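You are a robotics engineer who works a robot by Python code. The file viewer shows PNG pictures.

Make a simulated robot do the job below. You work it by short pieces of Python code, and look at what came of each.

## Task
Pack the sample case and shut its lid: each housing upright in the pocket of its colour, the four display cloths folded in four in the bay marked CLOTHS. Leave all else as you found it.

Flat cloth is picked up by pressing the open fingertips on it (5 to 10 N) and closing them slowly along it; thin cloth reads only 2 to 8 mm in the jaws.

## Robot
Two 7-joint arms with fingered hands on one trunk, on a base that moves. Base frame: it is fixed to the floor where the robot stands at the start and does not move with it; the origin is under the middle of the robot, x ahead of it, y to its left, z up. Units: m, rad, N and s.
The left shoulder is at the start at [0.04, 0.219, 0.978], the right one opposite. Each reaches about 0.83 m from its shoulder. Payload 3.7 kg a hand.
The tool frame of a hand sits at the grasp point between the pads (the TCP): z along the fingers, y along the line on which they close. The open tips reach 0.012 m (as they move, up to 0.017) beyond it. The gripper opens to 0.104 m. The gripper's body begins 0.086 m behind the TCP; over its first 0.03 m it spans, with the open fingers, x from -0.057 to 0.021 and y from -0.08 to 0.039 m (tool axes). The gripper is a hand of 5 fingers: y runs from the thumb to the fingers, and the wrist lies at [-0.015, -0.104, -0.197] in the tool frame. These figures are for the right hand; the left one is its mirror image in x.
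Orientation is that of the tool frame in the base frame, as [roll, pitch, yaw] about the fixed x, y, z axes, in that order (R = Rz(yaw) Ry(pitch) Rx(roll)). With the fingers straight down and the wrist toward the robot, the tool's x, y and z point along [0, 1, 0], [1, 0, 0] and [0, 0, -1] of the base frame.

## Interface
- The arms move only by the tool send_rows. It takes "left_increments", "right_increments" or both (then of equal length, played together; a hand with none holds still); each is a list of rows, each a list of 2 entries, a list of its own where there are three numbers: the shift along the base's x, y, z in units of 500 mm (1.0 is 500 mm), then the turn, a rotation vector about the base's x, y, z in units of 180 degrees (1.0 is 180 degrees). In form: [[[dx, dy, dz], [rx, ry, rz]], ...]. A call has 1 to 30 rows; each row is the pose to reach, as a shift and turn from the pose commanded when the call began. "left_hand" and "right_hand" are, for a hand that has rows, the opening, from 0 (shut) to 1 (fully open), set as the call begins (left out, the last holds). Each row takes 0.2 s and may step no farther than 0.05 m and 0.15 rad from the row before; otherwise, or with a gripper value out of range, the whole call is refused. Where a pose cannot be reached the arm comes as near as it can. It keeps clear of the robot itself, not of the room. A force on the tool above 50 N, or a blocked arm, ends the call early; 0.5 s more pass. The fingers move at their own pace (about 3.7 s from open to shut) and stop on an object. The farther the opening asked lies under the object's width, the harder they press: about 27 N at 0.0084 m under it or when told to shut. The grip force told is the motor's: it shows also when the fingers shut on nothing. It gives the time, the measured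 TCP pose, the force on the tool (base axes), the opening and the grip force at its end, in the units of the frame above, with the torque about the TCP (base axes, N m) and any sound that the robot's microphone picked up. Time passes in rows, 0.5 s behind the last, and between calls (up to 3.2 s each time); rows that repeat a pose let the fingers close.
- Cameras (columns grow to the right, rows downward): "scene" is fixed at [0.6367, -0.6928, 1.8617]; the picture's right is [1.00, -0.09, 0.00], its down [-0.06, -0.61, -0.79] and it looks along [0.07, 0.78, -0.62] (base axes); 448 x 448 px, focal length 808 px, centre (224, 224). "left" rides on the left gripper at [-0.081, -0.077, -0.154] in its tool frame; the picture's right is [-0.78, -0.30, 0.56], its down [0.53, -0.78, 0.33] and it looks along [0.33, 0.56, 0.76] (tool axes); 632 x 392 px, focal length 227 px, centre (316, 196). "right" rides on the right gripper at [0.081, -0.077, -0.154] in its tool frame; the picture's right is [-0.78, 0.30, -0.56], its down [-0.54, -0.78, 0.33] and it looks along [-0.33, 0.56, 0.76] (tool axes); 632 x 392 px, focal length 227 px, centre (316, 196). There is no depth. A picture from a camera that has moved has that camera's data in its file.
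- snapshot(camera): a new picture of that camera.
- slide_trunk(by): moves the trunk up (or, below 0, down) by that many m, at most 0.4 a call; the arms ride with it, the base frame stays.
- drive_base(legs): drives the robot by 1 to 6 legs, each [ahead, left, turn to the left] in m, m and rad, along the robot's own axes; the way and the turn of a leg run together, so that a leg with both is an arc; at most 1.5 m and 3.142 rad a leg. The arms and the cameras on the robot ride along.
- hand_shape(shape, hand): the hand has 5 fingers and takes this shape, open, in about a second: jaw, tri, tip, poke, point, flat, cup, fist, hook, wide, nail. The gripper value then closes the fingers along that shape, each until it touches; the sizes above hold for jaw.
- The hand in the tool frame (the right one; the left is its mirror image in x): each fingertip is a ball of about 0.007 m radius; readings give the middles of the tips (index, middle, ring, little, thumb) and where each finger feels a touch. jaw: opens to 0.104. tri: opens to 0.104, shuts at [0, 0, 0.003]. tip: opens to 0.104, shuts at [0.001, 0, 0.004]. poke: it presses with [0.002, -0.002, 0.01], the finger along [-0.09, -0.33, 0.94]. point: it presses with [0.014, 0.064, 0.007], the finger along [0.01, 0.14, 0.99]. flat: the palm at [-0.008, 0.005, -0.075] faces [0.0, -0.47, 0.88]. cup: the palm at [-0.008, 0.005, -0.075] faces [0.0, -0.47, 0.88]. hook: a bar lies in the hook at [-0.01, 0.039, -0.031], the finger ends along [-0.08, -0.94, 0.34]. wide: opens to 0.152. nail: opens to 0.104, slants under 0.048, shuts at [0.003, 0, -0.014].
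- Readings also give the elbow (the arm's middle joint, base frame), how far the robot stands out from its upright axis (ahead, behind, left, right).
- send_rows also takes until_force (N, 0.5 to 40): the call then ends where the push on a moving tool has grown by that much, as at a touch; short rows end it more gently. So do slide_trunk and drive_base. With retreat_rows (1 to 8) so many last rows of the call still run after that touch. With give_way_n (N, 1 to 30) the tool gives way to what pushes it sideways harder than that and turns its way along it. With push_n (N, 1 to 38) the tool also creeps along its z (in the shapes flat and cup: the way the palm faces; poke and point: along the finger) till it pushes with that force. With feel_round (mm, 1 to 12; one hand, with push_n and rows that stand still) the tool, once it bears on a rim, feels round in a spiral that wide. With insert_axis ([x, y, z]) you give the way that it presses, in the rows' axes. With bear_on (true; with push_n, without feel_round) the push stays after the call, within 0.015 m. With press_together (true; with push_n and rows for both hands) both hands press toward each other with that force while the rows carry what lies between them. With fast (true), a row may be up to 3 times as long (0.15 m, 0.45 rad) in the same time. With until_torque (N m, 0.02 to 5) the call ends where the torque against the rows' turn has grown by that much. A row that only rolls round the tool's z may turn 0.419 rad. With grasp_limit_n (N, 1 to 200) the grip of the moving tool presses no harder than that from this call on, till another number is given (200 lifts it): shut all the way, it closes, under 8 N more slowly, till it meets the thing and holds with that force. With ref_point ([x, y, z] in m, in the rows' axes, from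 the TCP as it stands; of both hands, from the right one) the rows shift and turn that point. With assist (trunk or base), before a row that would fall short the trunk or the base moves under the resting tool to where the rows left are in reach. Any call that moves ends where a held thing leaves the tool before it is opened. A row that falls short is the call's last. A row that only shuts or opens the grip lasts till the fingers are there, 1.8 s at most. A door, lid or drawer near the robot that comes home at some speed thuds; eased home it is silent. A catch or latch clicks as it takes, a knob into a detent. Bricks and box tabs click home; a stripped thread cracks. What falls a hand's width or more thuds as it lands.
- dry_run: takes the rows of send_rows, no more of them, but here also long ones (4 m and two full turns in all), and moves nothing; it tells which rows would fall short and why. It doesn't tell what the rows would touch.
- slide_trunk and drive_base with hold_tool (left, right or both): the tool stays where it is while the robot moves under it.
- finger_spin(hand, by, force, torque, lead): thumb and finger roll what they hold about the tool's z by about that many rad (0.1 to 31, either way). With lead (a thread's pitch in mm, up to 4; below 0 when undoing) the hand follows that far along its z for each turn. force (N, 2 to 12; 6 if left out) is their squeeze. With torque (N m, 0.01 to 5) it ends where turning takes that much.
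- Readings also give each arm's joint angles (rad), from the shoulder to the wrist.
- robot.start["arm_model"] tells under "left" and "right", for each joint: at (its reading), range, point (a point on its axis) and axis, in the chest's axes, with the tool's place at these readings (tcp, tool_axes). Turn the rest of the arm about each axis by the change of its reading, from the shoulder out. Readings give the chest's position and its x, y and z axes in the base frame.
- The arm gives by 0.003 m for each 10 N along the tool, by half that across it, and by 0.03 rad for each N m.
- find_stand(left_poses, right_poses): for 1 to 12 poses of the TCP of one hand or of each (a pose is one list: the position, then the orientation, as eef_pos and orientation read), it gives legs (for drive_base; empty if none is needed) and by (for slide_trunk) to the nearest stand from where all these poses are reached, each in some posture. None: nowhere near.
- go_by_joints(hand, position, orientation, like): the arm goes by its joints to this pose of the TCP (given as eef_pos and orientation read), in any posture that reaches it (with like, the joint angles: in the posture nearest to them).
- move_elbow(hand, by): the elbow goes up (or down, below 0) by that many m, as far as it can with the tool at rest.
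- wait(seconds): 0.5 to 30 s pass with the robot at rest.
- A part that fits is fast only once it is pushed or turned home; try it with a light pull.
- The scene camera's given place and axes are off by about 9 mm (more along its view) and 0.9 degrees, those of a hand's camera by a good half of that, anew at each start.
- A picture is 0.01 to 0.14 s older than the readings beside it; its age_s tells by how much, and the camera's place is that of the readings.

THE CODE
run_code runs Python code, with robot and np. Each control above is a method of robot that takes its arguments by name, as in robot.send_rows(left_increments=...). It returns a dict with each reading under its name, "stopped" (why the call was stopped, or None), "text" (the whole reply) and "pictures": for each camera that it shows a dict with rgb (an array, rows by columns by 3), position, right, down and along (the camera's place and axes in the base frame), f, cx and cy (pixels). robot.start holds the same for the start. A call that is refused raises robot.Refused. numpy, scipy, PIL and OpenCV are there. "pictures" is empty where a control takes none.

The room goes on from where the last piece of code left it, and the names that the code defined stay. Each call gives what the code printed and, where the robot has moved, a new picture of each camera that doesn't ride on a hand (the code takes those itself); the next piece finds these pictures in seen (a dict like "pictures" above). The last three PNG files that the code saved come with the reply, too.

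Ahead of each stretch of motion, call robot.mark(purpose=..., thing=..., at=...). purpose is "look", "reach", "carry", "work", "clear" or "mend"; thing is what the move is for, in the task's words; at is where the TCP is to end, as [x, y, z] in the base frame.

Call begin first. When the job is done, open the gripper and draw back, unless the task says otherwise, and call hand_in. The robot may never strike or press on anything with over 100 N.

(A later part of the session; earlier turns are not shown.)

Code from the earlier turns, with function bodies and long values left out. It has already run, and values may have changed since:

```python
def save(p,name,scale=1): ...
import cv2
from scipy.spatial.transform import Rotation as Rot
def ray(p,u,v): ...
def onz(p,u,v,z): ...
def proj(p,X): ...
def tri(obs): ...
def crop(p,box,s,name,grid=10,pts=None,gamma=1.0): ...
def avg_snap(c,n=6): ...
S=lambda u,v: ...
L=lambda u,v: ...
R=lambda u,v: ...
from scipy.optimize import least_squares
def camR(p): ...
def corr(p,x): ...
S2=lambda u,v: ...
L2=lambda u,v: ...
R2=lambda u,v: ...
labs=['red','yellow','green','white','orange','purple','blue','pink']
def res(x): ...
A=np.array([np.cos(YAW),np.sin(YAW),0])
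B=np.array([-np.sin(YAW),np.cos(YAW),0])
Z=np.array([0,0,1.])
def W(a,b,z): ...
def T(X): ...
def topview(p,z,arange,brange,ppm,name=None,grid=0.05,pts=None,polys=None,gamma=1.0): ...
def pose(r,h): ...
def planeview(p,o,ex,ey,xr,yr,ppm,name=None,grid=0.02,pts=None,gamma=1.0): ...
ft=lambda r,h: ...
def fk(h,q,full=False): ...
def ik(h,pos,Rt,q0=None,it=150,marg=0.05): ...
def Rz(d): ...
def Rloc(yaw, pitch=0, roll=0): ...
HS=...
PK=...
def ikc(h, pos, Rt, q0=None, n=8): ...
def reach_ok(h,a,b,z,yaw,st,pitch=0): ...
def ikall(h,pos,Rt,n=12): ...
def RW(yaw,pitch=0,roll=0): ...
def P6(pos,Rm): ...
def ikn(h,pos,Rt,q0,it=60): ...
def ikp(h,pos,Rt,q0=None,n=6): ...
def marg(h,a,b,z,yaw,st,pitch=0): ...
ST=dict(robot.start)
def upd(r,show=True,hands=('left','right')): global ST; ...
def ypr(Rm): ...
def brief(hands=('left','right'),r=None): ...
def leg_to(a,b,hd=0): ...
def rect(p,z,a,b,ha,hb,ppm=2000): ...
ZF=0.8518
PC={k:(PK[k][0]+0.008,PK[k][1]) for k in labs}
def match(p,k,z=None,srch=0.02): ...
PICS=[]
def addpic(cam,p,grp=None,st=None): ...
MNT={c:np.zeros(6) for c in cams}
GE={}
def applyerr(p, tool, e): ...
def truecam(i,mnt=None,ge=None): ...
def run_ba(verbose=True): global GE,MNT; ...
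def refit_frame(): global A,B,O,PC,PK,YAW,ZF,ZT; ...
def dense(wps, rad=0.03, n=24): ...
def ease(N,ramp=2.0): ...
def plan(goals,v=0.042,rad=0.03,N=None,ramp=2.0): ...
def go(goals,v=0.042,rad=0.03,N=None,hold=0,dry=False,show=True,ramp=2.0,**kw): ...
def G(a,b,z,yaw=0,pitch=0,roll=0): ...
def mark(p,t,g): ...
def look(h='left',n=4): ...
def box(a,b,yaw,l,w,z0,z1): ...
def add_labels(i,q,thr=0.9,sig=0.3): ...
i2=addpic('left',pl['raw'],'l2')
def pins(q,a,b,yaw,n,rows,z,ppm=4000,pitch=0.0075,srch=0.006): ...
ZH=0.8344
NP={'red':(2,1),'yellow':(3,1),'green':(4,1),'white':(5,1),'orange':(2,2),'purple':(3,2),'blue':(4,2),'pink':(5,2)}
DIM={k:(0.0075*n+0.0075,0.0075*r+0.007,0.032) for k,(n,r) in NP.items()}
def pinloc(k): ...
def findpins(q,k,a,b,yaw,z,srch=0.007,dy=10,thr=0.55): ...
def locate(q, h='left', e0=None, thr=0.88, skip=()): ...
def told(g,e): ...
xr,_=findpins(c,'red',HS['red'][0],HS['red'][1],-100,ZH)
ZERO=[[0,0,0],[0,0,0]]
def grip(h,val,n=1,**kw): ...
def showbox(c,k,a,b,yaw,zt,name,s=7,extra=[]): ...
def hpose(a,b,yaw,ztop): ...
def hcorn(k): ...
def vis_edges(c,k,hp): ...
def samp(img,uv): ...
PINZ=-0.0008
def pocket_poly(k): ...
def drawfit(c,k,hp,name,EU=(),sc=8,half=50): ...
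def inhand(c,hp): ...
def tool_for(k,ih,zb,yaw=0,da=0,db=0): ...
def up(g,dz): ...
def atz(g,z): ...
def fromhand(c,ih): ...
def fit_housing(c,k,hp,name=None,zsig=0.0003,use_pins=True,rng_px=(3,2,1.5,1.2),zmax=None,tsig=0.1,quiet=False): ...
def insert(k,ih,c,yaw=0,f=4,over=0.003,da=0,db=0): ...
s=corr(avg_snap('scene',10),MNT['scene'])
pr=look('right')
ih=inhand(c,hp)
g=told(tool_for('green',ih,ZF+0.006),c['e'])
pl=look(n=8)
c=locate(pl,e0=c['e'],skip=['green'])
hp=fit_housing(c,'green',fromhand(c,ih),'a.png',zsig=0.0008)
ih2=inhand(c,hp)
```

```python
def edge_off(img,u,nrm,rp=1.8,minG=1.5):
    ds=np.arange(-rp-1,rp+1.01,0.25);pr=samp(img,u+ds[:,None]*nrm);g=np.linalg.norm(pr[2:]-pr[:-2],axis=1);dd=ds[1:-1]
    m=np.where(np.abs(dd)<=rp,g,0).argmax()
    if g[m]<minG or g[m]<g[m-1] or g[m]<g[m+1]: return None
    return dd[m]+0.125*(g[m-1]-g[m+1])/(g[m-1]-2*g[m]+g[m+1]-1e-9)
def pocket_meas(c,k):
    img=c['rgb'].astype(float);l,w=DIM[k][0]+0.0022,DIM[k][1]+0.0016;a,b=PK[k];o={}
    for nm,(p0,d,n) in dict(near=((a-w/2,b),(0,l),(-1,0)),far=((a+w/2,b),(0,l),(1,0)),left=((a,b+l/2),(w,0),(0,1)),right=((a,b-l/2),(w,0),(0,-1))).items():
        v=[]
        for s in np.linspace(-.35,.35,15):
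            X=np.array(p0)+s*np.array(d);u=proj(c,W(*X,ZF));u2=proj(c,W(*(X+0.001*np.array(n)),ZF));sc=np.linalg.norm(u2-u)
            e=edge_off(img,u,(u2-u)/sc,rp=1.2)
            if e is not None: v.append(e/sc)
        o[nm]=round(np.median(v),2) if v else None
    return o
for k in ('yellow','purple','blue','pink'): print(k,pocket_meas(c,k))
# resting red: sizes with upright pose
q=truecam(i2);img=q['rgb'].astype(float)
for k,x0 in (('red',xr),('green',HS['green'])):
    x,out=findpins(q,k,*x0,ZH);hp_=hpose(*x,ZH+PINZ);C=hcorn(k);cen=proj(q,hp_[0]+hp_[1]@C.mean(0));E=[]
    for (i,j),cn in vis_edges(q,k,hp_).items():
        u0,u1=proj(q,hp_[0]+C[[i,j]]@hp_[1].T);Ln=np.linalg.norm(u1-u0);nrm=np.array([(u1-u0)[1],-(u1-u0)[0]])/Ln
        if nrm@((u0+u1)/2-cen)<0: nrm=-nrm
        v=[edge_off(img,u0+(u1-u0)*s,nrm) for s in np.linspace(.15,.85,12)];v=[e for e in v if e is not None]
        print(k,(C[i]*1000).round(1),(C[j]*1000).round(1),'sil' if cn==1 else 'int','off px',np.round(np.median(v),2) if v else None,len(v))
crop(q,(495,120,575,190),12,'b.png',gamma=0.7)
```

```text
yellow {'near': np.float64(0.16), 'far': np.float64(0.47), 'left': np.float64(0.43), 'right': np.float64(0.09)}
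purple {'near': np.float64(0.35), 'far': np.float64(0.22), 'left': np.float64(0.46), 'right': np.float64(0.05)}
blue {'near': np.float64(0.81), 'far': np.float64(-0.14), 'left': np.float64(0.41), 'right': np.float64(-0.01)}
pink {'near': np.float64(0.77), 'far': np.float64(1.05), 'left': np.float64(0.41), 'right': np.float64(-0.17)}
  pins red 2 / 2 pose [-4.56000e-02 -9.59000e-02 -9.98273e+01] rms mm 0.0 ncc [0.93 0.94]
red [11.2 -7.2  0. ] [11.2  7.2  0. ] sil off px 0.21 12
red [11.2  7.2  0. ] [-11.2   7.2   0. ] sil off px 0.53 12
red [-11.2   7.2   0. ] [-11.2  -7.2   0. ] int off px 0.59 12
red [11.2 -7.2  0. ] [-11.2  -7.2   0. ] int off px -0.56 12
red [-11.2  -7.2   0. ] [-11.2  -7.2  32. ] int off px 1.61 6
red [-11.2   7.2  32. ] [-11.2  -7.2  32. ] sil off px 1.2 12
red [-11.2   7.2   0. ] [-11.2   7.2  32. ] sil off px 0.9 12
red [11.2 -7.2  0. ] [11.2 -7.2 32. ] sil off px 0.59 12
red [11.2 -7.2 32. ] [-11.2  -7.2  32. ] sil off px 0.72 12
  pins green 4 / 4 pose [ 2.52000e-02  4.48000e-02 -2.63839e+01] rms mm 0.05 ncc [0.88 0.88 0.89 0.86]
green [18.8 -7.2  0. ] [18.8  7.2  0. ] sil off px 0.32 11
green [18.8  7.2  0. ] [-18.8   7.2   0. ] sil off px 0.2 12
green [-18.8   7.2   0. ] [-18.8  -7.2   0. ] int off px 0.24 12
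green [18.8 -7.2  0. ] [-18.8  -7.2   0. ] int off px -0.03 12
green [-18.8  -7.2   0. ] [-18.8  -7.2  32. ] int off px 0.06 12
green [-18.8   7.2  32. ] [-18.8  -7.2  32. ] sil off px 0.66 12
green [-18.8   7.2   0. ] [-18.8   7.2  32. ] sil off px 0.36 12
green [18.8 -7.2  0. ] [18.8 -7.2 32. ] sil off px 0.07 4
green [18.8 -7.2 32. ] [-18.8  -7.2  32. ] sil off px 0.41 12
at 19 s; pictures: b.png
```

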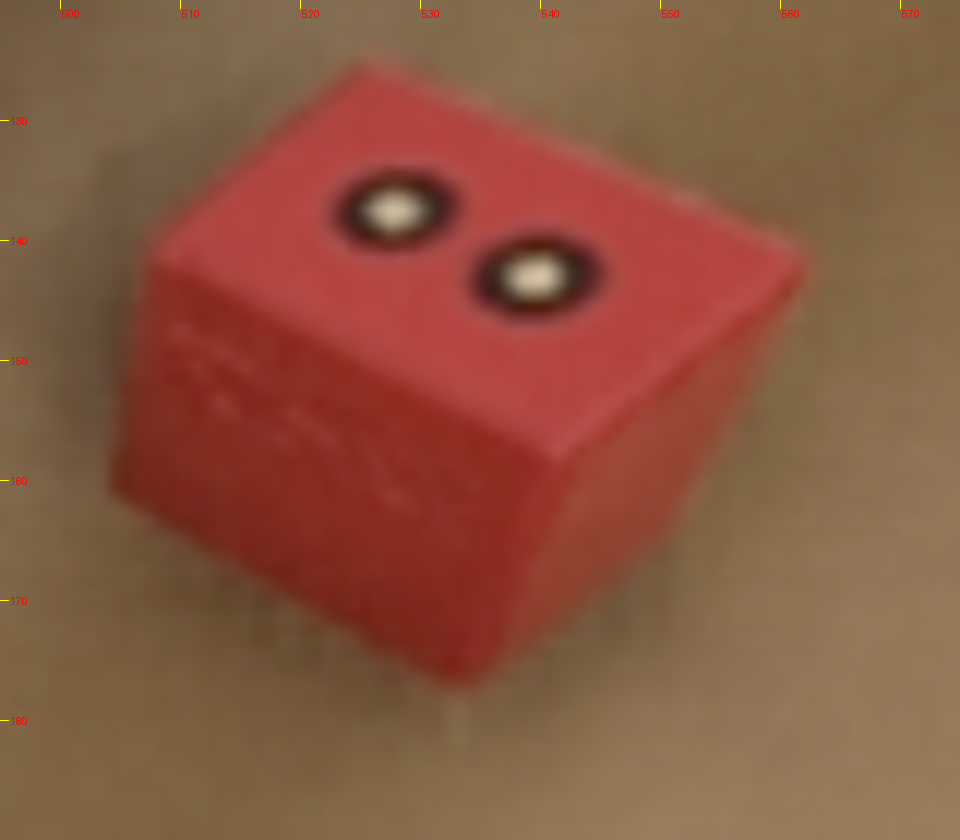

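```python
HH=0.0325
DIM={k:(0.0075*n+0.008,0.0075*r+0.0075,HH) for k,(n,r) in NP.items()}
def pocket_poly(k):
    l,w=DIM[k][0]+0.002,DIM[k][1]+0.0018;return box(*PK[k],0,l,w,ZF,ZF)[:4]
for k in labs: PK[k]=(PC[k][0]-0.0084,PC[k][1]+0.0006)
def tool_for(k,ih,zb,yaw=0,da=0,db=0):
    hpos,hR=hpose(PK[k][0]+da,PK[k][1]+db,yaw,zb+HH)
    tR=hR@ih[1].T;return (hpos-tR@ih[0],tR)
def report(k,hp,yaw=0):
    b=T(hp[0]+hp[1][:,2]*HH);y=ypr(hp[1])
    print('  >> bottom off pocket mm: a %.1f b %.1f  above foam %.1f  yaw %.1f pitch %.1f roll %.1f'%((b[0]-PK[k][0])*1e3,(b[1]-PK[k][1])*1e3,(b[2]-ZF)*1e3,y[0]-yaw,y[1],y[2]))
def measure(k,ih,c,yaw=0,zsig=0.0005,name='a.png',n=6,**kw):
    pl=look(n=n);c=locate(pl,e0=c['e'],skip=[k]+DONE)
    hp=fit_housing(c,k,fromhand(c,ih),name,zsig=zsig,**kw);report(k,hp,yaw);ih=inhand(c,hp)
    print('  in hand',ih[0].round(4),Rot.from_matrix(ih[1]).as_rotvec(degrees=True).round(1))
    return c,hp,ih
DONE=[]
c,hp,ih=measure('green',(ih2[0]*[1,1,0]+[0,0,-0.0052],ih2[1]),c)
g=told(tool_for('green',ih,ZF+0.002),c['e'])
mark('mend','green housing',g)
r=go({'left':[g]},N=3)
print('goal',T(g[0]).round(4),ypr(g[1]).round(1))
c,hp,ih=measure('green',ih,c)
```

```text
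located with ['yellow', 'purple', 'blue', 'pink'] e [ 1.8 -0.1  0.2 -2.1  4.2 -1.3] res 0.08 true tool [ 0.1511 -0.0512  0.8815] [-2.8 -0.8  3.9]
  pins green 4 / 4 pose [ 0.1519 -0.0536 -3.4146] rms mm 0.13 ncc [0.86 0.85 0.86 0.74]
  fit green top [ 0.1518 -0.0536  0.8866] bottom [ 0.1493 -0.0525  0.8547] ypr [-2.1 -4.6  1.7] edges 61 rms px 0.24 bias 0.0
  >> bottom off pocket mm: a -3.0 b 1.4  above foam 4.1  yaw -2.1 pitch -4.6 roll 1.7
  in hand [-0.002   0.0007 -0.0052] [ 3.9 -2.2 -0.6]
t=20.2 stopped=None base [-0.4777 -0.3409] -0.34 chest z 1.0972
  left [ 0.1519 -0.0528  0.8791] [-1.   3.9  1.9] F [-0.7, 0.0, -0.4] gap 0.0106 grip 11.8 tip q [ 1.84  0.83 -2.08  1.5   1.2  -0.75  0.88] elb [-0.21  0.1   1.15]
    left_touch : [[-0.0014, 0.0083, 0.0038], None, None, None, [-0.0009, -0.0077, 0.0026]]
    left joints allow a turn about the tool's z of : [1.571, -1.92]
goal [ 0.152  -0.0535  0.8795] [-0.7  3.7  1.9]
  located with ['yellow', 'purple', 'blue', 'pink'] e [ 1.7 -0.   0.1 -1.8  4.5 -0.1] res 0.03 true tool [ 0.1519 -0.0511  0.879 ] [-1.   4.   2.2]
  pins green 4 / 4 pose [ 0.1526 -0.0533 -0.5903] rms mm 0.05 ncc [0.87 0.83 0.85 0.75]
  fit green top [ 0.1525 -0.0534  0.8844] bottom [ 0.1536 -0.0535  0.8524] ypr [-0.6  1.9 -0.2] edges 59 rms px 0.25 bias -0.03
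  >> bottom off pocket mm: a 1.3 b 0.4  above foam 1.8  yaw -0.6 pitch 1.9 roll -0.2
  in hand [-0.0021  0.001  -0.0054] [ 2.  -2.3 -0.4]
at 20 s; pictures: scene, a.png
```

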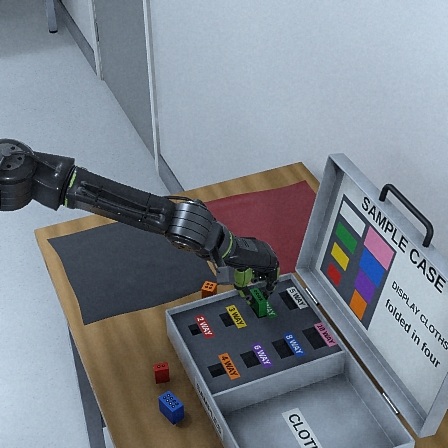

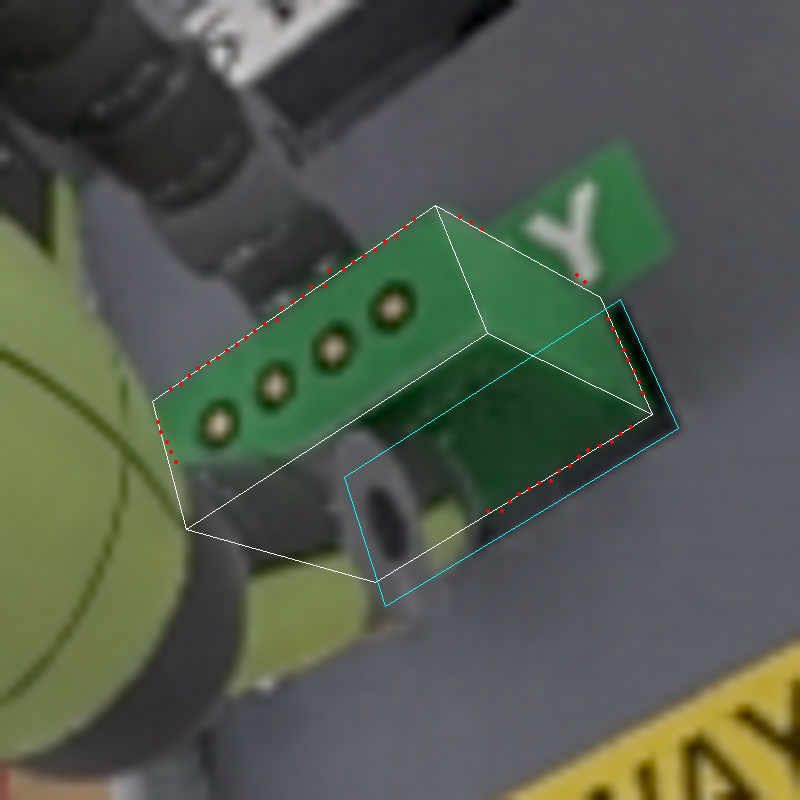

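```python
def sink(k,da,db,depth,f=3,n=4):
    d=da*A+db*B
    pts=[d-Z*0.0008]+[d-Z*(0.0008+(depth-0.0008)*t) for t in np.linspace(0,1,n+1)[1:]]
    p0=pose(ST,'left')[0]
    mark('carry',k+' housing',p0+pts[-1])
    r=upd(robot.send_rows(left_increments=[[(p/0.5).tolist(),[0,0,0]] for p in pts],until_force=f),hands=['left'])
    print('  went down %.4f'%(p0[2]-ST['left_eef_pos'][2]));return r
r=sink('green',-0.0008,-0.0003,0.019)
c,hp,ih=measure('green',ih,c,zmax=ZF+0.001)
```

```text
t=21.9 stopped=stopped in row 5 (left hand): the force on the tool changed by as much as was asked; the commanded pose now lies on the row's line, as far along as the tool got base [-0.4777 -0.3409] -0.34 chest z 1.0977
  left [ 0.1515 -0.0533  0.8648] [-1.   3.9  1.8] F [-0.7, 0.4, 0.4] gap 0.0106 grip 12.1 tip q [ 1.83  0.82 -2.11  1.49  1.17 -0.72  0.92] elb [-0.21  0.1   1.15]
    left_touch : [[-0.0019, 0.0078, 0.0031], None, None, None, [-0.001, -0.0088, 0.0029]]
    left joints allow a turn about the tool's z of : [1.396, -1.92]
    stopped in row 5 (left hand) : the force on the tool changed by as much as was asked; the commanded pose now lies on the row's line, as far along as the tool got
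  went down 0.0143
  located with ['yellow', 'purple', 'blue', 'pink'] e [ 1.6 -0.1  0.2 -2.2  4.1 -0. ] res 0.04 true tool [ 0.1515 -0.0517  0.8646] [-1.  4.  2.]
  pins green 4 / 4 pose [ 0.1522 -0.0536 -0.017 ] rms mm 0.03 ncc [0.83 0.74 0.75 0.83]
  fit green top [ 0.1523 -0.0537  0.8701] bottom [ 0.1566 -0.0542  0.8383] ypr [-0.3  7.8 -0.9] edges 25 rms px 0.48 bias -0.01
  >> bottom off pocket mm: a 4.4 b -0.3  above foam -12.3  yaw -0.3 pitch 7.8 roll -0.9
  in hand [-0.0018  0.0012 -0.0054] [-3.8 -2.8 -0.7]
at 22 s; pictures: scene, a.png
```

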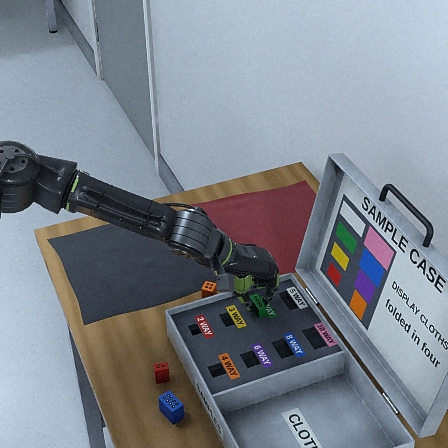

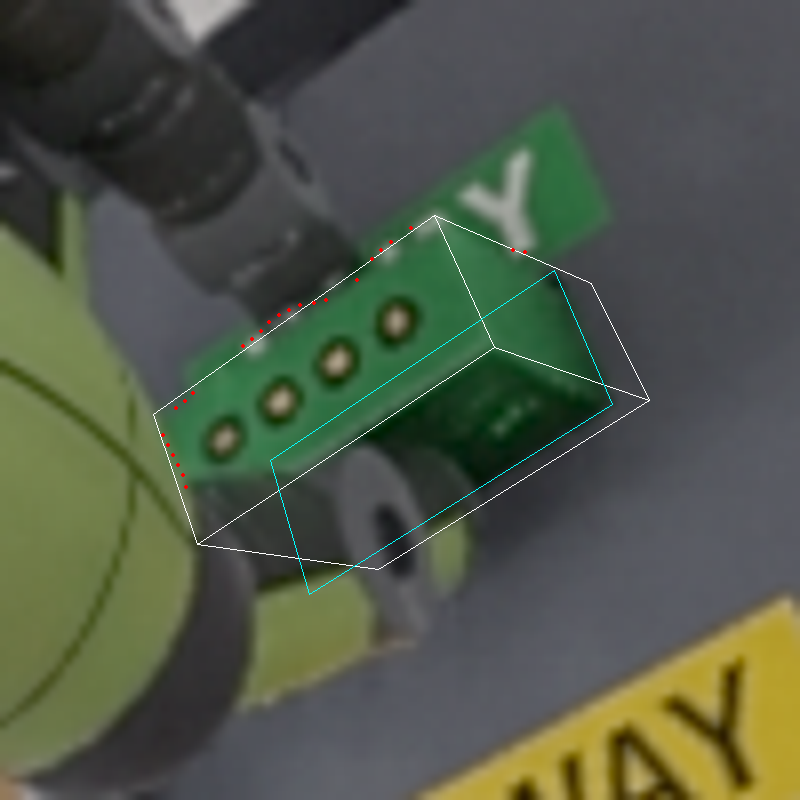

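```python
x,_=findpins(c,'orange',*HS['orange'],ZH,srch=0.006)
if x is not None: HS['orange']=tuple(x)
GOFF=np.array([-0.0008,0.0012,0])
def grasp_pose(a,b,yaw,z=0.830,pitch=0):
    Rm=RW(yaw,pitch);return (W(a,b,z)-Rm@GOFF,Rm)
def release(k,op):
    mark('clear',k+' housing',pose(ST,'left'))
    r=robot.send_rows(left_increments=[ZERO],left_hand=op);upd(r,False);DONE.append(k)
def goto_pick(k,op,yaw=None,zh=0.872,ztr=0.915,pitch=0,dry=False):
    a,b,y=HS[k];y=y if yaw is None else yaw
    g=told(grasp_pose(a,b,y,zh,pitch),c['e']);p=pose(ST,'left')
    if not dry: mark('reach',k+' housing',g)
    return go({'left':[atz(p,ztr),atz(g,ztr),g]},rad=[0.02,0.02],left_hand=op,dry=dry)
release('green',0.3)
r=goto_pick('orange',0.42)
pl=look();c=locate(pl,skip=DONE);x,_=findpins(c,'orange',*HS['orange'],ZH)
save(c,'a.png',2)
```

```text
pins orange 4 / 4 pose [  0.1023   0.0538 -43.6823] rms mm 0.03 ncc [0.9  0.89 0.89 0.89]
t=26.3 stopped=None base [-0.4777 -0.3409] -0.34 chest z 1.0973
  left [0.1008 0.0545 0.872 ] [-43.5  -0.1  -0.1] F [-0.3, 0.0, -0.2] gap 0.0416 grip 0.0 tip q [ 1.65  1.04 -1.81  1.13  2.16 -0.96 -0.86] elb [-0.26  0.14  1.11]
    left joints allow a turn about the tool's z of : [0.698, -3.142]
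  located with ['red', 'yellow', 'white', 'blue', 'pink'] e [ 0.6 -2.6  0.9  1.5  0.3 -0.8] res 0.1 true tool [0.0993 0.0567 0.8711] [-43.5  -0.2  -0.1]
  pins orange 4 / 4 pose [  0.1021   0.0534 -43.2879] rms mm 0.04 ncc [0.97 0.96 0.95 0.95]
at 26 s; pictures: scene, a.png
```

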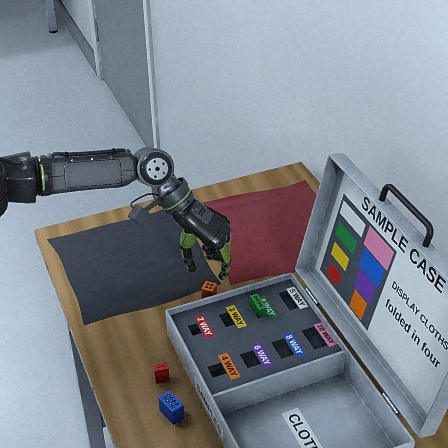

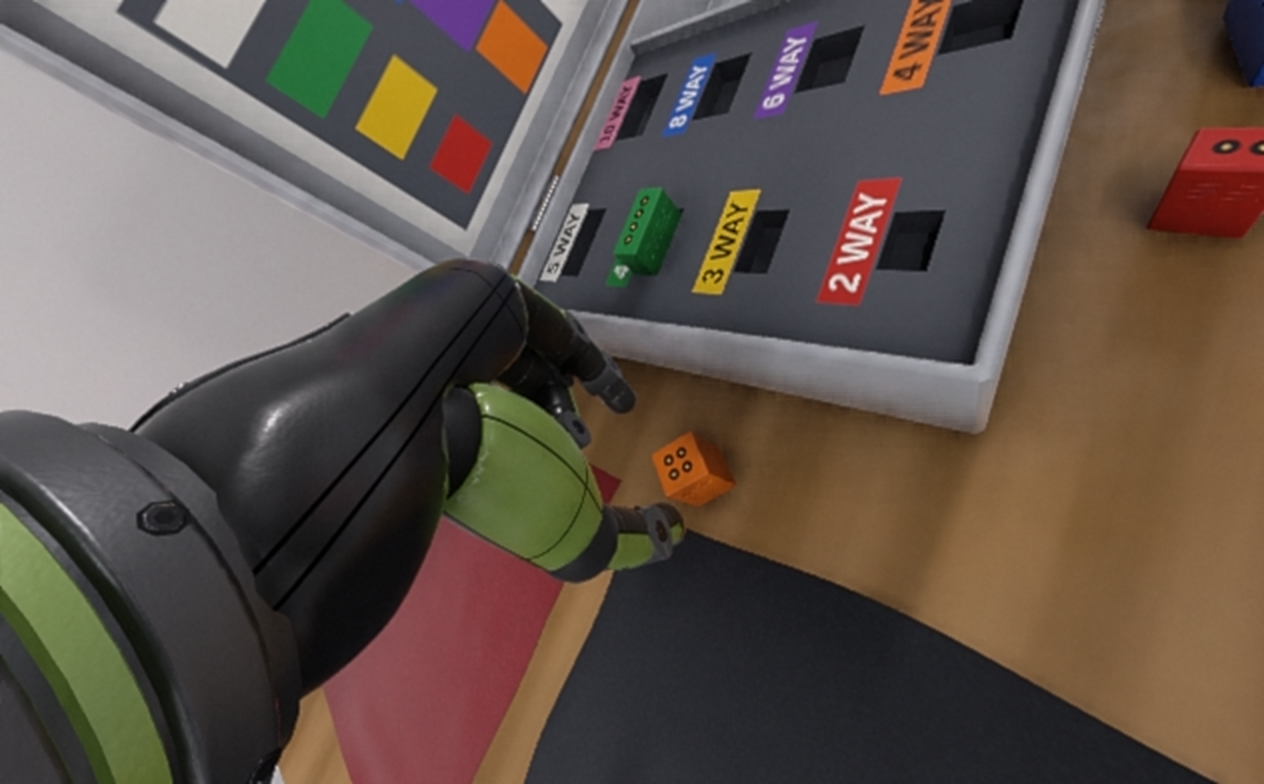

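```python
def pick(k,x,yaw=None,pitch=0,z=0.830,gl=14,hyaw=None):
    global c,ih,hp
    y=x[2] if yaw is None else yaw
    g=told(grasp_pose(x[0],x[1],y,z,pitch),c['e']);mark('reach',k+' housing',g)
    r=go({'left':[g]},v=0.02,until_force=5)
    if r['stopped']: return False
    grip('left',0.0,grasp_limit_n=gl)
    pl=look(n=6);c=locate(pl,e0=c['e'],skip=DONE)
    hp=fit_housing(c,k,hpose(x[0],x[1],x[2],ZH+0.0003),'a.png');ih=inhand(c,hp)
    print('  in hand',ih[0].round(4),Rot.from_matrix(ih[1]).as_rotvec(degrees=True).round(1),ST['left_fingertips'][0],ST['left_fingertips'][4])
    return True
ok=pick('orange',x)
```

```text
t=28.5 stopped=None base [-0.4777 -0.3409] -0.34 chest z 1.0972
  left [0.1036 0.0519 0.8312] [-43.5   0.   -0.1] F [-0.4, 0.0, -0.4] gap 0.0416 grip 0.0 tip q [ 1.55  1.02 -1.78  1.1   2.18 -0.9  -0.91] elb [-0.25  0.14  1.09]
    left joints allow a turn about the tool's z of : [0.524, -0.524]
t=30.2 stopped=None base [-0.4777 -0.3409] -0.34 chest z 1.0973
  left [0.1035 0.0522 0.8311] [-43.5  -0.1  -0.1] F [-0.4, 0.2, -0.1] gap 0.0165 grip 13.8 tip q [ 1.55  1.02 -1.78  1.1   2.18 -0.9  -0.91] elb [-0.25  0.14  1.09]
    left_mean force : [-0.43, -0.01, -0.17]
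    left_touch : [[-0.0002, 0.009, 0.004], None, None, None, [0.0005, -0.0135, 0.0025]]
    right_mean force : [-0.08, -0.17, -0.09]
    left joints allow a turn about the tool's z of : [0.524, -0.524]
  located with ['red', 'yellow', 'white'] e [ 0.6 -2.7  0.8  1.3  0.4 -1. ] res 0.02 true tool [0.102  0.0545 0.8303] [-43.5  -0.2  -0.1]
  pins orange 4 / 4 pose [  0.0997   0.055  -43.9078] rms mm 0.02 ncc [0.96 0.95 0.95 0.96]
  fit orange top [0.0997 0.055  0.8347] bottom [0.0995 0.0548 0.8027] ypr [-43.9  -0.   -0.5] edges 30 rms px 0.2 bias -0.06
  in hand [-0.0012 -0.002  -0.0044] [-0.2 -0.4  0.4] [-0.0004, 0.0127, 0.0042] [-0.0001, -0.0183, 0.0028]
at 30 s; pictures: scene, a.png
```

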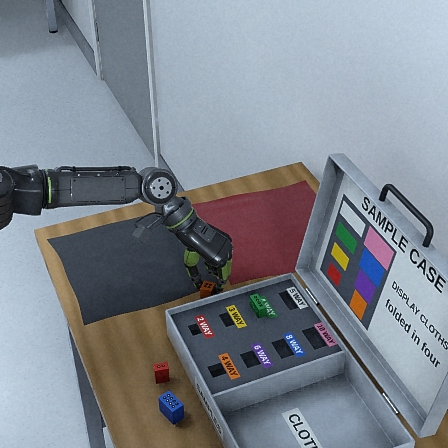

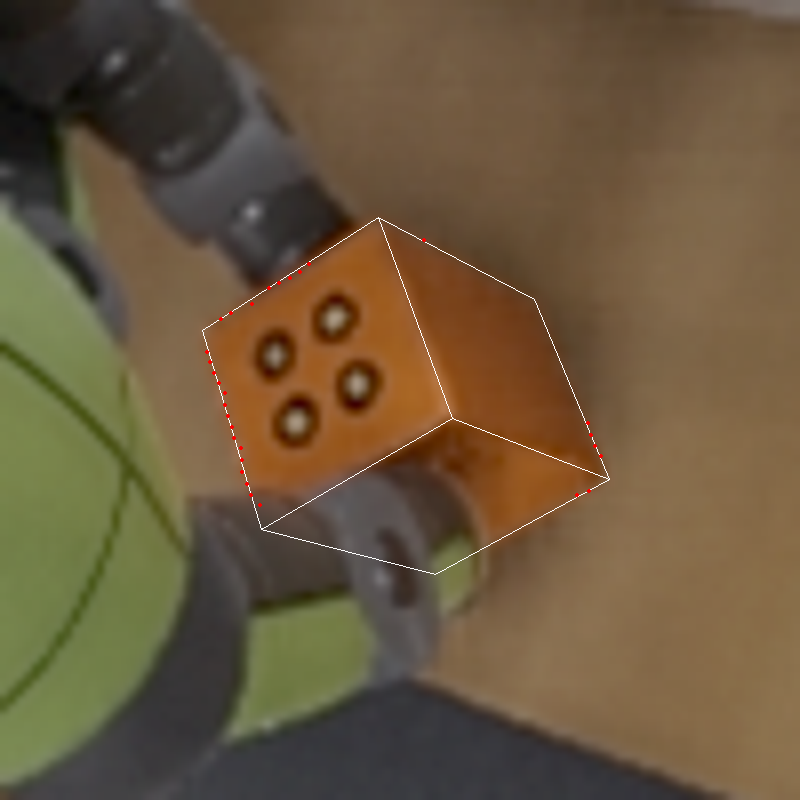

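```python
EP=np.array([1.7,0,0.2,-2,4,-0.5])/1000
def carry(k,yaw=0,ztr=0.925,e=None,zb=0.006,dry=False):
    global c,hp,ih
    e=EP if e is None else e
    g=told(tool_for(k,ih,ZF+zb,yaw),e)
    wp=[atz(pose(ST,'left'),ztr),atz(g,ztr),g]
    if dry: return go({'left':wp},v=0.038,rad=[0.025,0.02],dry=True)
    mark('carry',k+' housing',g)
    r=go({'left':wp},v=0.038,rad=[0.025,0.02],ramp=3)
    print('  goal',T(g[0]).round(4),ypr(g[1]).round(1))
    c['e']=e;c,hp,ih=measure(k,ih,c,yaw)
def settle(k,yaw=0,zb=0.0015):
    global c,hp,ih
    g=told(tool_for(k,ih,ZF+zb,yaw),c['e']);mark('carry',k+' housing',g)
    r=go({'left':[g]},N=2);print('  goal',T(g[0]).round(4),ypr(g[1]).round(1))
    c,hp,ih=measure(k,ih,c,yaw)
carry('orange')
```

```text
t=33.4 stopped=None base [-0.4777 -0.3409] -0.34 chest z 1.0971
  left [ 0.0338 -0.1559  0.8848] [ 0.2 -0.1  0.3] F [-0.4, 0.0, -0.1] gap 0.0161 grip 14.2 tip q [ 1.91  0.84 -2.05  2.    1.03 -1.06  1.37] elb [-0.22  0.1   1.16]
    left_touch : [[-0.0005, 0.0091, 0.0041], None, None, None, [-0.0005, -0.0137, 0.0023]]
    left joints allow a turn about the tool's z of : [3.665, -2.443]
  goal [ 0.0339 -0.1541  0.8844] [ 0.4 -0.3  0.2]
  located with ['blue', 'pink'] e [ 0.6  0.8 -0.6 -2.7  3.8  0.3] res 0.05 true tool [ 0.0346 -0.1553  0.8854] [0.2 0.1 0.5]
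  pins orange 4 / 4 pose [ 0.0321 -0.157  -0.0297] rms mm 0.03 ncc [0.95 0.96 0.94 0.97]
  fit orange top [ 0.0321 -0.157   0.8898] bottom [ 0.0322 -0.1569  0.8578] ypr [0.1 0.3 0.2] edges 57 rms px 0.2 bias 0.1
  >> bottom off pocket mm: a 0.3 b -3.2  above foam 7.2  yaw 0.1 pitch 0.3 roll 0.2
  in hand [-0.0017 -0.0025 -0.0044] [-0.3 -0.3  0.1]
at 33 s; pictures: scene, a.png
```

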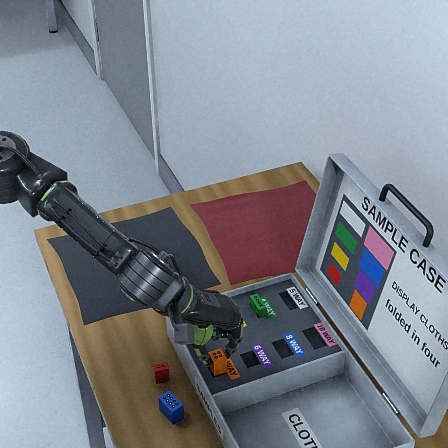

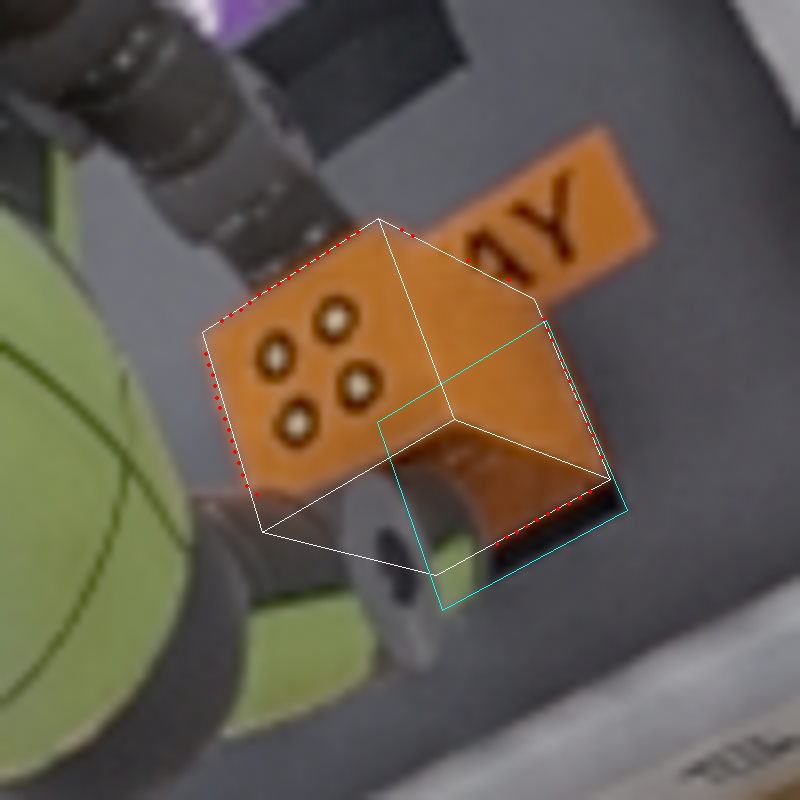

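```python
from scipy.spatial import ConvexHull
LAB=dict(off=0.0017,h=0.0166,l=0.0567,z=0.0003)
LCOL={}
q=truecam(i2)
def lab_c(k): return PK[k][0]+(DIM[k][1]+0.0018)/2+LAB['off']+LAB['h']/2,PK[k][1]
for k in labs:
    a,b=lab_c(k);im,_=rect(q,ZF,a,b,0.007,0.027);LCOL[k]=np.median(im.reshape(-1,3),0)
chroma=lambda v:v/(v.sum(-1,keepdims=True)+6)
HANDPOLY=np.array([(0,200),(60,205),(200,135),(235,125),(265,137),(295,160),(322,196),(322,215),(346,250),(346,275),(305,292),(270,295),(222,262),(215,300),(150,355),(140,392),(0,392)])
def occl_mask(c,hulls=()):
    m=np.zeros(c['rgb'].shape[:2],np.uint8);cv2.fillPoly(m,[HANDPOLY.astype(np.int32)],1)
    for k in DONE: hulls=list(hulls)+[box(*PK[k],0,DIM[k][0],DIM[k][1],ZF,ZF+0.021)]
    for h in hulls:
        if (((h-c['position'])@c['along'])<0.03).any(): continue
        uv=proj(c,h);cv2.fillConvexPoly(m,np.round(uv[ConvexHull(uv).vertices]).astype(np.int32),1)
    return cv2.dilate(m,np.ones((7,7),np.uint8))
def foam_edges(c,hulls=(),rp=2.5):
    img=c['rgb'].astype(float);M=occl_mask(c,hulls);E=[];H,Wd=M.shape
    for k in labs:
        for kind in('lab','pok'):
            if kind=='pok' and k in DONE: continue
            (a,b),l,w,z=(lab_c(k),LAB['l'],LAB['h'],ZF+LAB['z']) if kind=='lab' else (PK[k],DIM[k][0]+0.002,DIM[k][1]+0.0018,ZF)
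            sides=[((a,b+l/2),(w,0),(0,1)),((a,b-l/2),(w,0),(0,-1))]
            if kind=='pok': sides.append(((a-w/2,b),(0,l),(-1,0)))
            elif k not in('pink','white'): sides.append(((a+w/2,b),(0,l),(1,0)))
            if kind=='lab' and l-DIM[k][0]>0.015:
                ll=(l-DIM[k][0]-0.004)/2
                for sg in(-1,1): sides.append(((a-w/2,b+sg*(l-ll)/2),(0,ll),(-1,0)))
            for p0,d,n in sides:
                Ln=np.hypot(*d)
                for s in np.linspace(-.5+0.002/Ln,.5-0.002/Ln,max(2,int(Ln/0.0025))):
                    X=W(*(np.array(p0)+s*np.array(d)),z)
                    if (X-c['position'])@c['along']<0.03: continue
                    u=proj(c,X)
                    if not(6<u[0]<Wd-6 and 6<u[1]<H-6) or M[int(u[1]),int(u[0])]: continue
                    t=proj(c,X+0.001*(A*d[0]+B*d[1])/Ln)-u;nr=np.array([t[1],-t[0]])/np.linalg.norm(t)
                    if nr@(proj(c,X+0.001*(A*n[0]+B*n[1]))-u)<0: nr=-nr
                    o=edge_off(img,u,nr,rp=rp,minG=2)
                    if o is None: continue
                    ins,outs=samp(img,u+np.array([[o-1.6],[o+1.6]])*nr)
                    if np.linalg.norm(chroma(outs)-1/3)>0.09: continue
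                    if kind=='pok':
                        if ins.mean()>0.7*outs.mean(): continue
                    elif k=='white':
                        if ins.mean()<1.4*outs.mean(): continue
                    elif np.linalg.norm(chroma(ins)-chroma(LCOL[k]))>0.6*np.linalg.norm(chroma(LCOL[k])-1/3): continue
                    E.append((X,u+o*nr,nr,kind,k,n))
    return E
rob=lambda r,s=1.2:np.sign(r)*s*np.sqrt(np.log1p((r/s)**2))
def relocate(c,hulls=(),h='left',verbose=True,focus=None):
    q=corr(c['raw'],MNT[h]);q['raw']=c['raw'];q['st']=c['st'];tool=pose(c['st'],h);e0=c['e'].copy();e=e0
    for rp in(3,1.8):
        cc=applyerr(q,tool,e);E=foam_edges(cc,hulls,rp)
        if len(E)<10: print('  few edges');break
        EX=np.array([x[0] for x in E]);EU=np.array([x[1] for x in E]);EN=np.array([x[2] for x in E])
        wt=np.ones(len(E)) if focus is None else 0.5+np.exp(-(np.linalg.norm(EX-W(*PK[focus],ZF),axis=1)/0.05)**2)
        f=lambda e:np.r_[0.5*wt*rob(((proj(applyerr(q,tool,e),EX)-EU)*EN).sum(1)/0.35),(e-e0)/[.002,.002,.001,.003,.003,.003]]
        s=least_squares(f,e,x_scale=0.002);e=s.x
    c=applyerr(q,tool,e);c['e']=e;c['tool']=(tool[0]+tool[1]@e[:3],tool[1]@Rot.from_rotvec(e[3:]).as_matrix());c['E']=E
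    if verbose and len(E)>=10: print('  edges',len(E),'rms',(((proj(c,EX)-EU)*EN).sum(1)).std().round(2),'e',(e*1000).round(1),'true tool',T(c['tool'][0]).round(4),ypr(c['tool'][1]).round(1))
    return c
def edge_stats(c):
    d={}
    for X,u,nr,kind,k,n in c['E']:
        sc=(proj(c,X+0.001*(A*n[0]+B*n[1]))-proj(c,X))@nr
        d.setdefault((kind,n),[]).append(((u-proj(c,X))@nr)/sc)
    print({k:(round(np.median(v),2),len(v)) for k,v in d.items()})
hull=lambda k,hp:hp[0]+hcorn(k)@hp[1].T
c2=relocate(c,[hull('orange',hp)],focus='orange');edge_stats(c2)
crop(c2,(200,60,560,340),3.5,'a.png',pts=[x[1] for x in c2['E']],gamma=0.7)
q=dict(raw=PICS[i2]['p'],st={'left_eef_pos':PICS[i2]['tool'][0],'left_orientation':Rot.from_matrix(PICS[i2]['tool'][1]).as_euler('xyz')},e=GE['l2'])
DONE_=DONE;DONE=[];q2=relocate(q);edge_stats(q2);DONE=DONE_
hp=fit_housing(c2,'orange',fromhand(c2,ih),'b.png');report('orange',hp)
```

```text
edges 108 rms 0.16 e [ 0.6  1.  -0.5 -2.8  3.6 -0.2] true tool [ 0.0348 -0.1553  0.8853] [0.3 0.1 0.5]
{('pok', (0, 1)): (np.float64(0.01), 10), ('pok', (-1, 0)): (np.float64(-0.05), 38), ('lab', (0, -1)): (np.float64(0.01), 14), ('lab', (1, 0)): (np.float64(-0.03), 10), ('lab', (-1, 0)): (np.float64(0.04), 4), ('pok', (0, -1)): (np.float64(0.03), 26), ('lab', (0, 1)): (np.float64(-0.02), 6)}
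  edges 387 rms 0.3 e [-0.1 -1.3  0.8 -0.4 -0.2 -0.1] true tool [0.0233 0.0436 0.8728] [-23.   -0.   -0.2]
{('lab', (0, 1)): (np.float64(-0.09), 31), ('lab', (0, -1)): (np.float64(-0.19), 32), ('lab', (1, 0)): (np.float64(-0.16), 66), ('lab', (-1, 0)): (np.float64(0.25), 25), ('pok', (0, 1)): (np.float64(0.03), 58), ('pok', (0, -1)): (np.float64(0.05), 59), ('pok', (-1, 0)): (np.float64(-0.22), 116)}
  pins orange 4 / 4 pose [ 0.0323 -0.157  -0.0302] rms mm 0.03 ncc [0.95 0.96 0.94 0.97]
  fit orange top [ 0.0323 -0.157   0.8897] bottom [ 0.0324 -0.1569  0.8577] ypr [0.1 0.3 0.2] edges 57 rms px 0.2 bias 0.1
  >> bottom off pocket mm: a 0.5 b -3.3  above foam 7.1  yaw 0.1 pitch 0.3 roll 0.2
at 33 s; pictures: a.png, b.png
```

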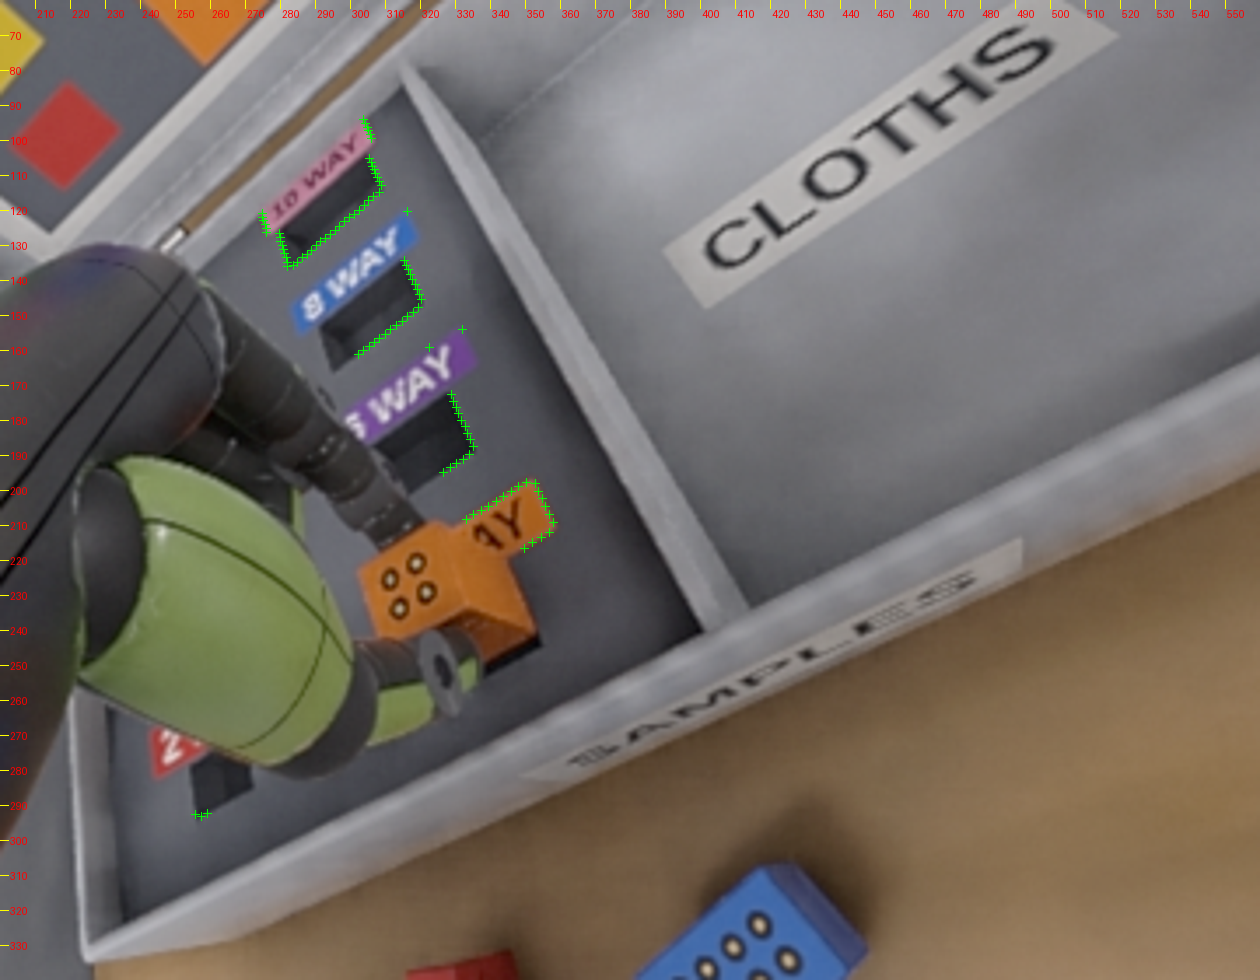

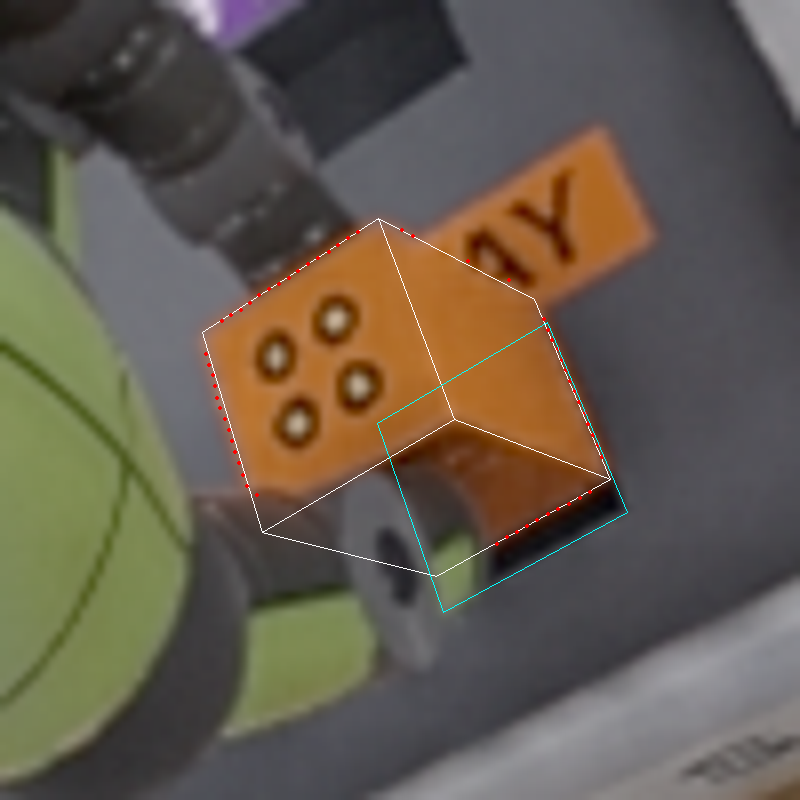

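```python
def measure(k,ih,c,yaw=0,zsig=0.0005,name='a.png',n=6,**kw):
    pl=look(n=n);c=locate(pl,e0=c['e'],skip=[k]+DONE)
    c=relocate(c,[hull(k,fromhand(c,ih))],focus=k)
    hp=fit_housing(c,k,fromhand(c,ih),name,zsig=zsig,**kw);report(k,hp,yaw);ih=inhand(c,hp)
    print('  in hand',ih[0].round(4),Rot.from_matrix(ih[1]).as_rotvec(degrees=True).round(1))
    return c,hp,ih
def offs(k,hp): b=T(hp[0]+hp[1][:,2]*HH);return b[0]-PK[k][0],b[1]-PK[k][1],b[2]-ZF
def finish(k,yaw=0):
    global c,hp,ih
    da,db,dz=offs(k,hp);y=ypr(hp[1])
    if max(abs(da),abs(db))>0.0013 or abs(y[0]-yaw)>1.5 or max(abs(y[1]),abs(y[2]))>3: print('NOT CENTRED');return False
    z0=ST['left_eef_pos'][2]
    r=sink(k,-da,-db,dz+0.0165)
    d=z0-ST['left_eef_pos'][2]-dz;print('  sunk %.4f'%d)
    pl=look();c=locate(pl,e0=c['e'],skip=[k]+DONE);drawfit(c,k,fromhand(c,ih),'b.png')
    return d>0.0105
c=c2;ih=inhand(c,hp)
settle('orange');ok=finish('orange');print(ok)
```

```text
t=34.8 stopped=None base [-0.4777 -0.3409] -0.34 chest z 1.0971
  left [ 0.0335 -0.1513  0.8793] [ 0.2 -0.7  0.1] F [0.0, -0.8, 0.4] gap 0.0161 grip 13.7 tip q [ 1.9   0.85 -2.05  2.    1.03 -1.05  1.35] elb [-0.22  0.1   1.16]
    left_touch : [[-0.0006, 0.0094, 0.0034], None, None, None, [-0.0005, -0.0138, 0.0031]]
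    left joints allow a turn about the tool's z of : [3.665, -2.443]
  goal [ 0.0334 -0.1525  0.8792] [ 0.1 -0.4  0.1]
  located with ['purple', 'blue', 'pink'] e [ 0.5  0.6 -0.7 -3.1  3.6  0. ] res 0.05 true tool [ 0.0341 -0.1508  0.88  ] [ 0.2 -0.5  0.3]
  edges 113 rms 0.13 e [ 0.5  0.9 -0.5 -3.1  3.3 -0.6] true tool [ 0.0345 -0.1508  0.8798] [ 0.3 -0.5  0.3]
  pins orange 4 / 4 pose [ 0.0321 -0.1523  0.3159] rms mm 0.04 ncc [0.96 0.94 0.98 0.96]
  fit orange top [ 0.032  -0.1524  0.8845] bottom [ 0.0307 -0.1533  0.8525] ypr [ 0.4 -2.2 -1.5] edges 55 rms px 0.14 bias 0.3
  >> bottom off pocket mm: a -1.2 b 0.4  above foam 1.9  yaw 0.4 pitch -2.2 roll -1.5
  in hand [-0.0016 -0.0026 -0.0046] [ 1.6 -1.8 -0.1]
t=35.9 stopped=stopped in row 3 (left hand): the force on the tool changed by as much as was asked; the commanded pose now lies on the row's line, as far along as the tool got base [-0.4777 -0.3409] -0.34 chest z 1.097
  left [ 0.0339 -0.151   0.878 ] [ 0.1 -0.8  0.1] F [-1.0, -1.2, -1.0] gap 0.0156 grip 14.3 tip q [ 1.9   0.85 -2.05  1.99  1.03 -1.05  1.35] elb [-0.22  0.1   1.16]
    left_touch : [[-0.0001, 0.009, 0.0036], None, None, None, [-0.0005, -0.0141, 0.003]]
    left joints allow a turn about the tool's z of : [3.665, -2.443]
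    stopped in row 3 (left hand) : the force on the tool changed by as much as was asked; the commanded pose now lies on the row's line, as far along as the tool got
  went down 0.0013
  sunk -0.0006
  located with ['purple', 'blue', 'pink'] e [ 0.6  0.6 -0.5 -3.   3.3  0. ] res 0.03 true tool [ 0.0346 -0.1504  0.8785] [ 0.1 -0.7  0.3]
False
at 36 s; pictures: scene, a.png, b.png
```

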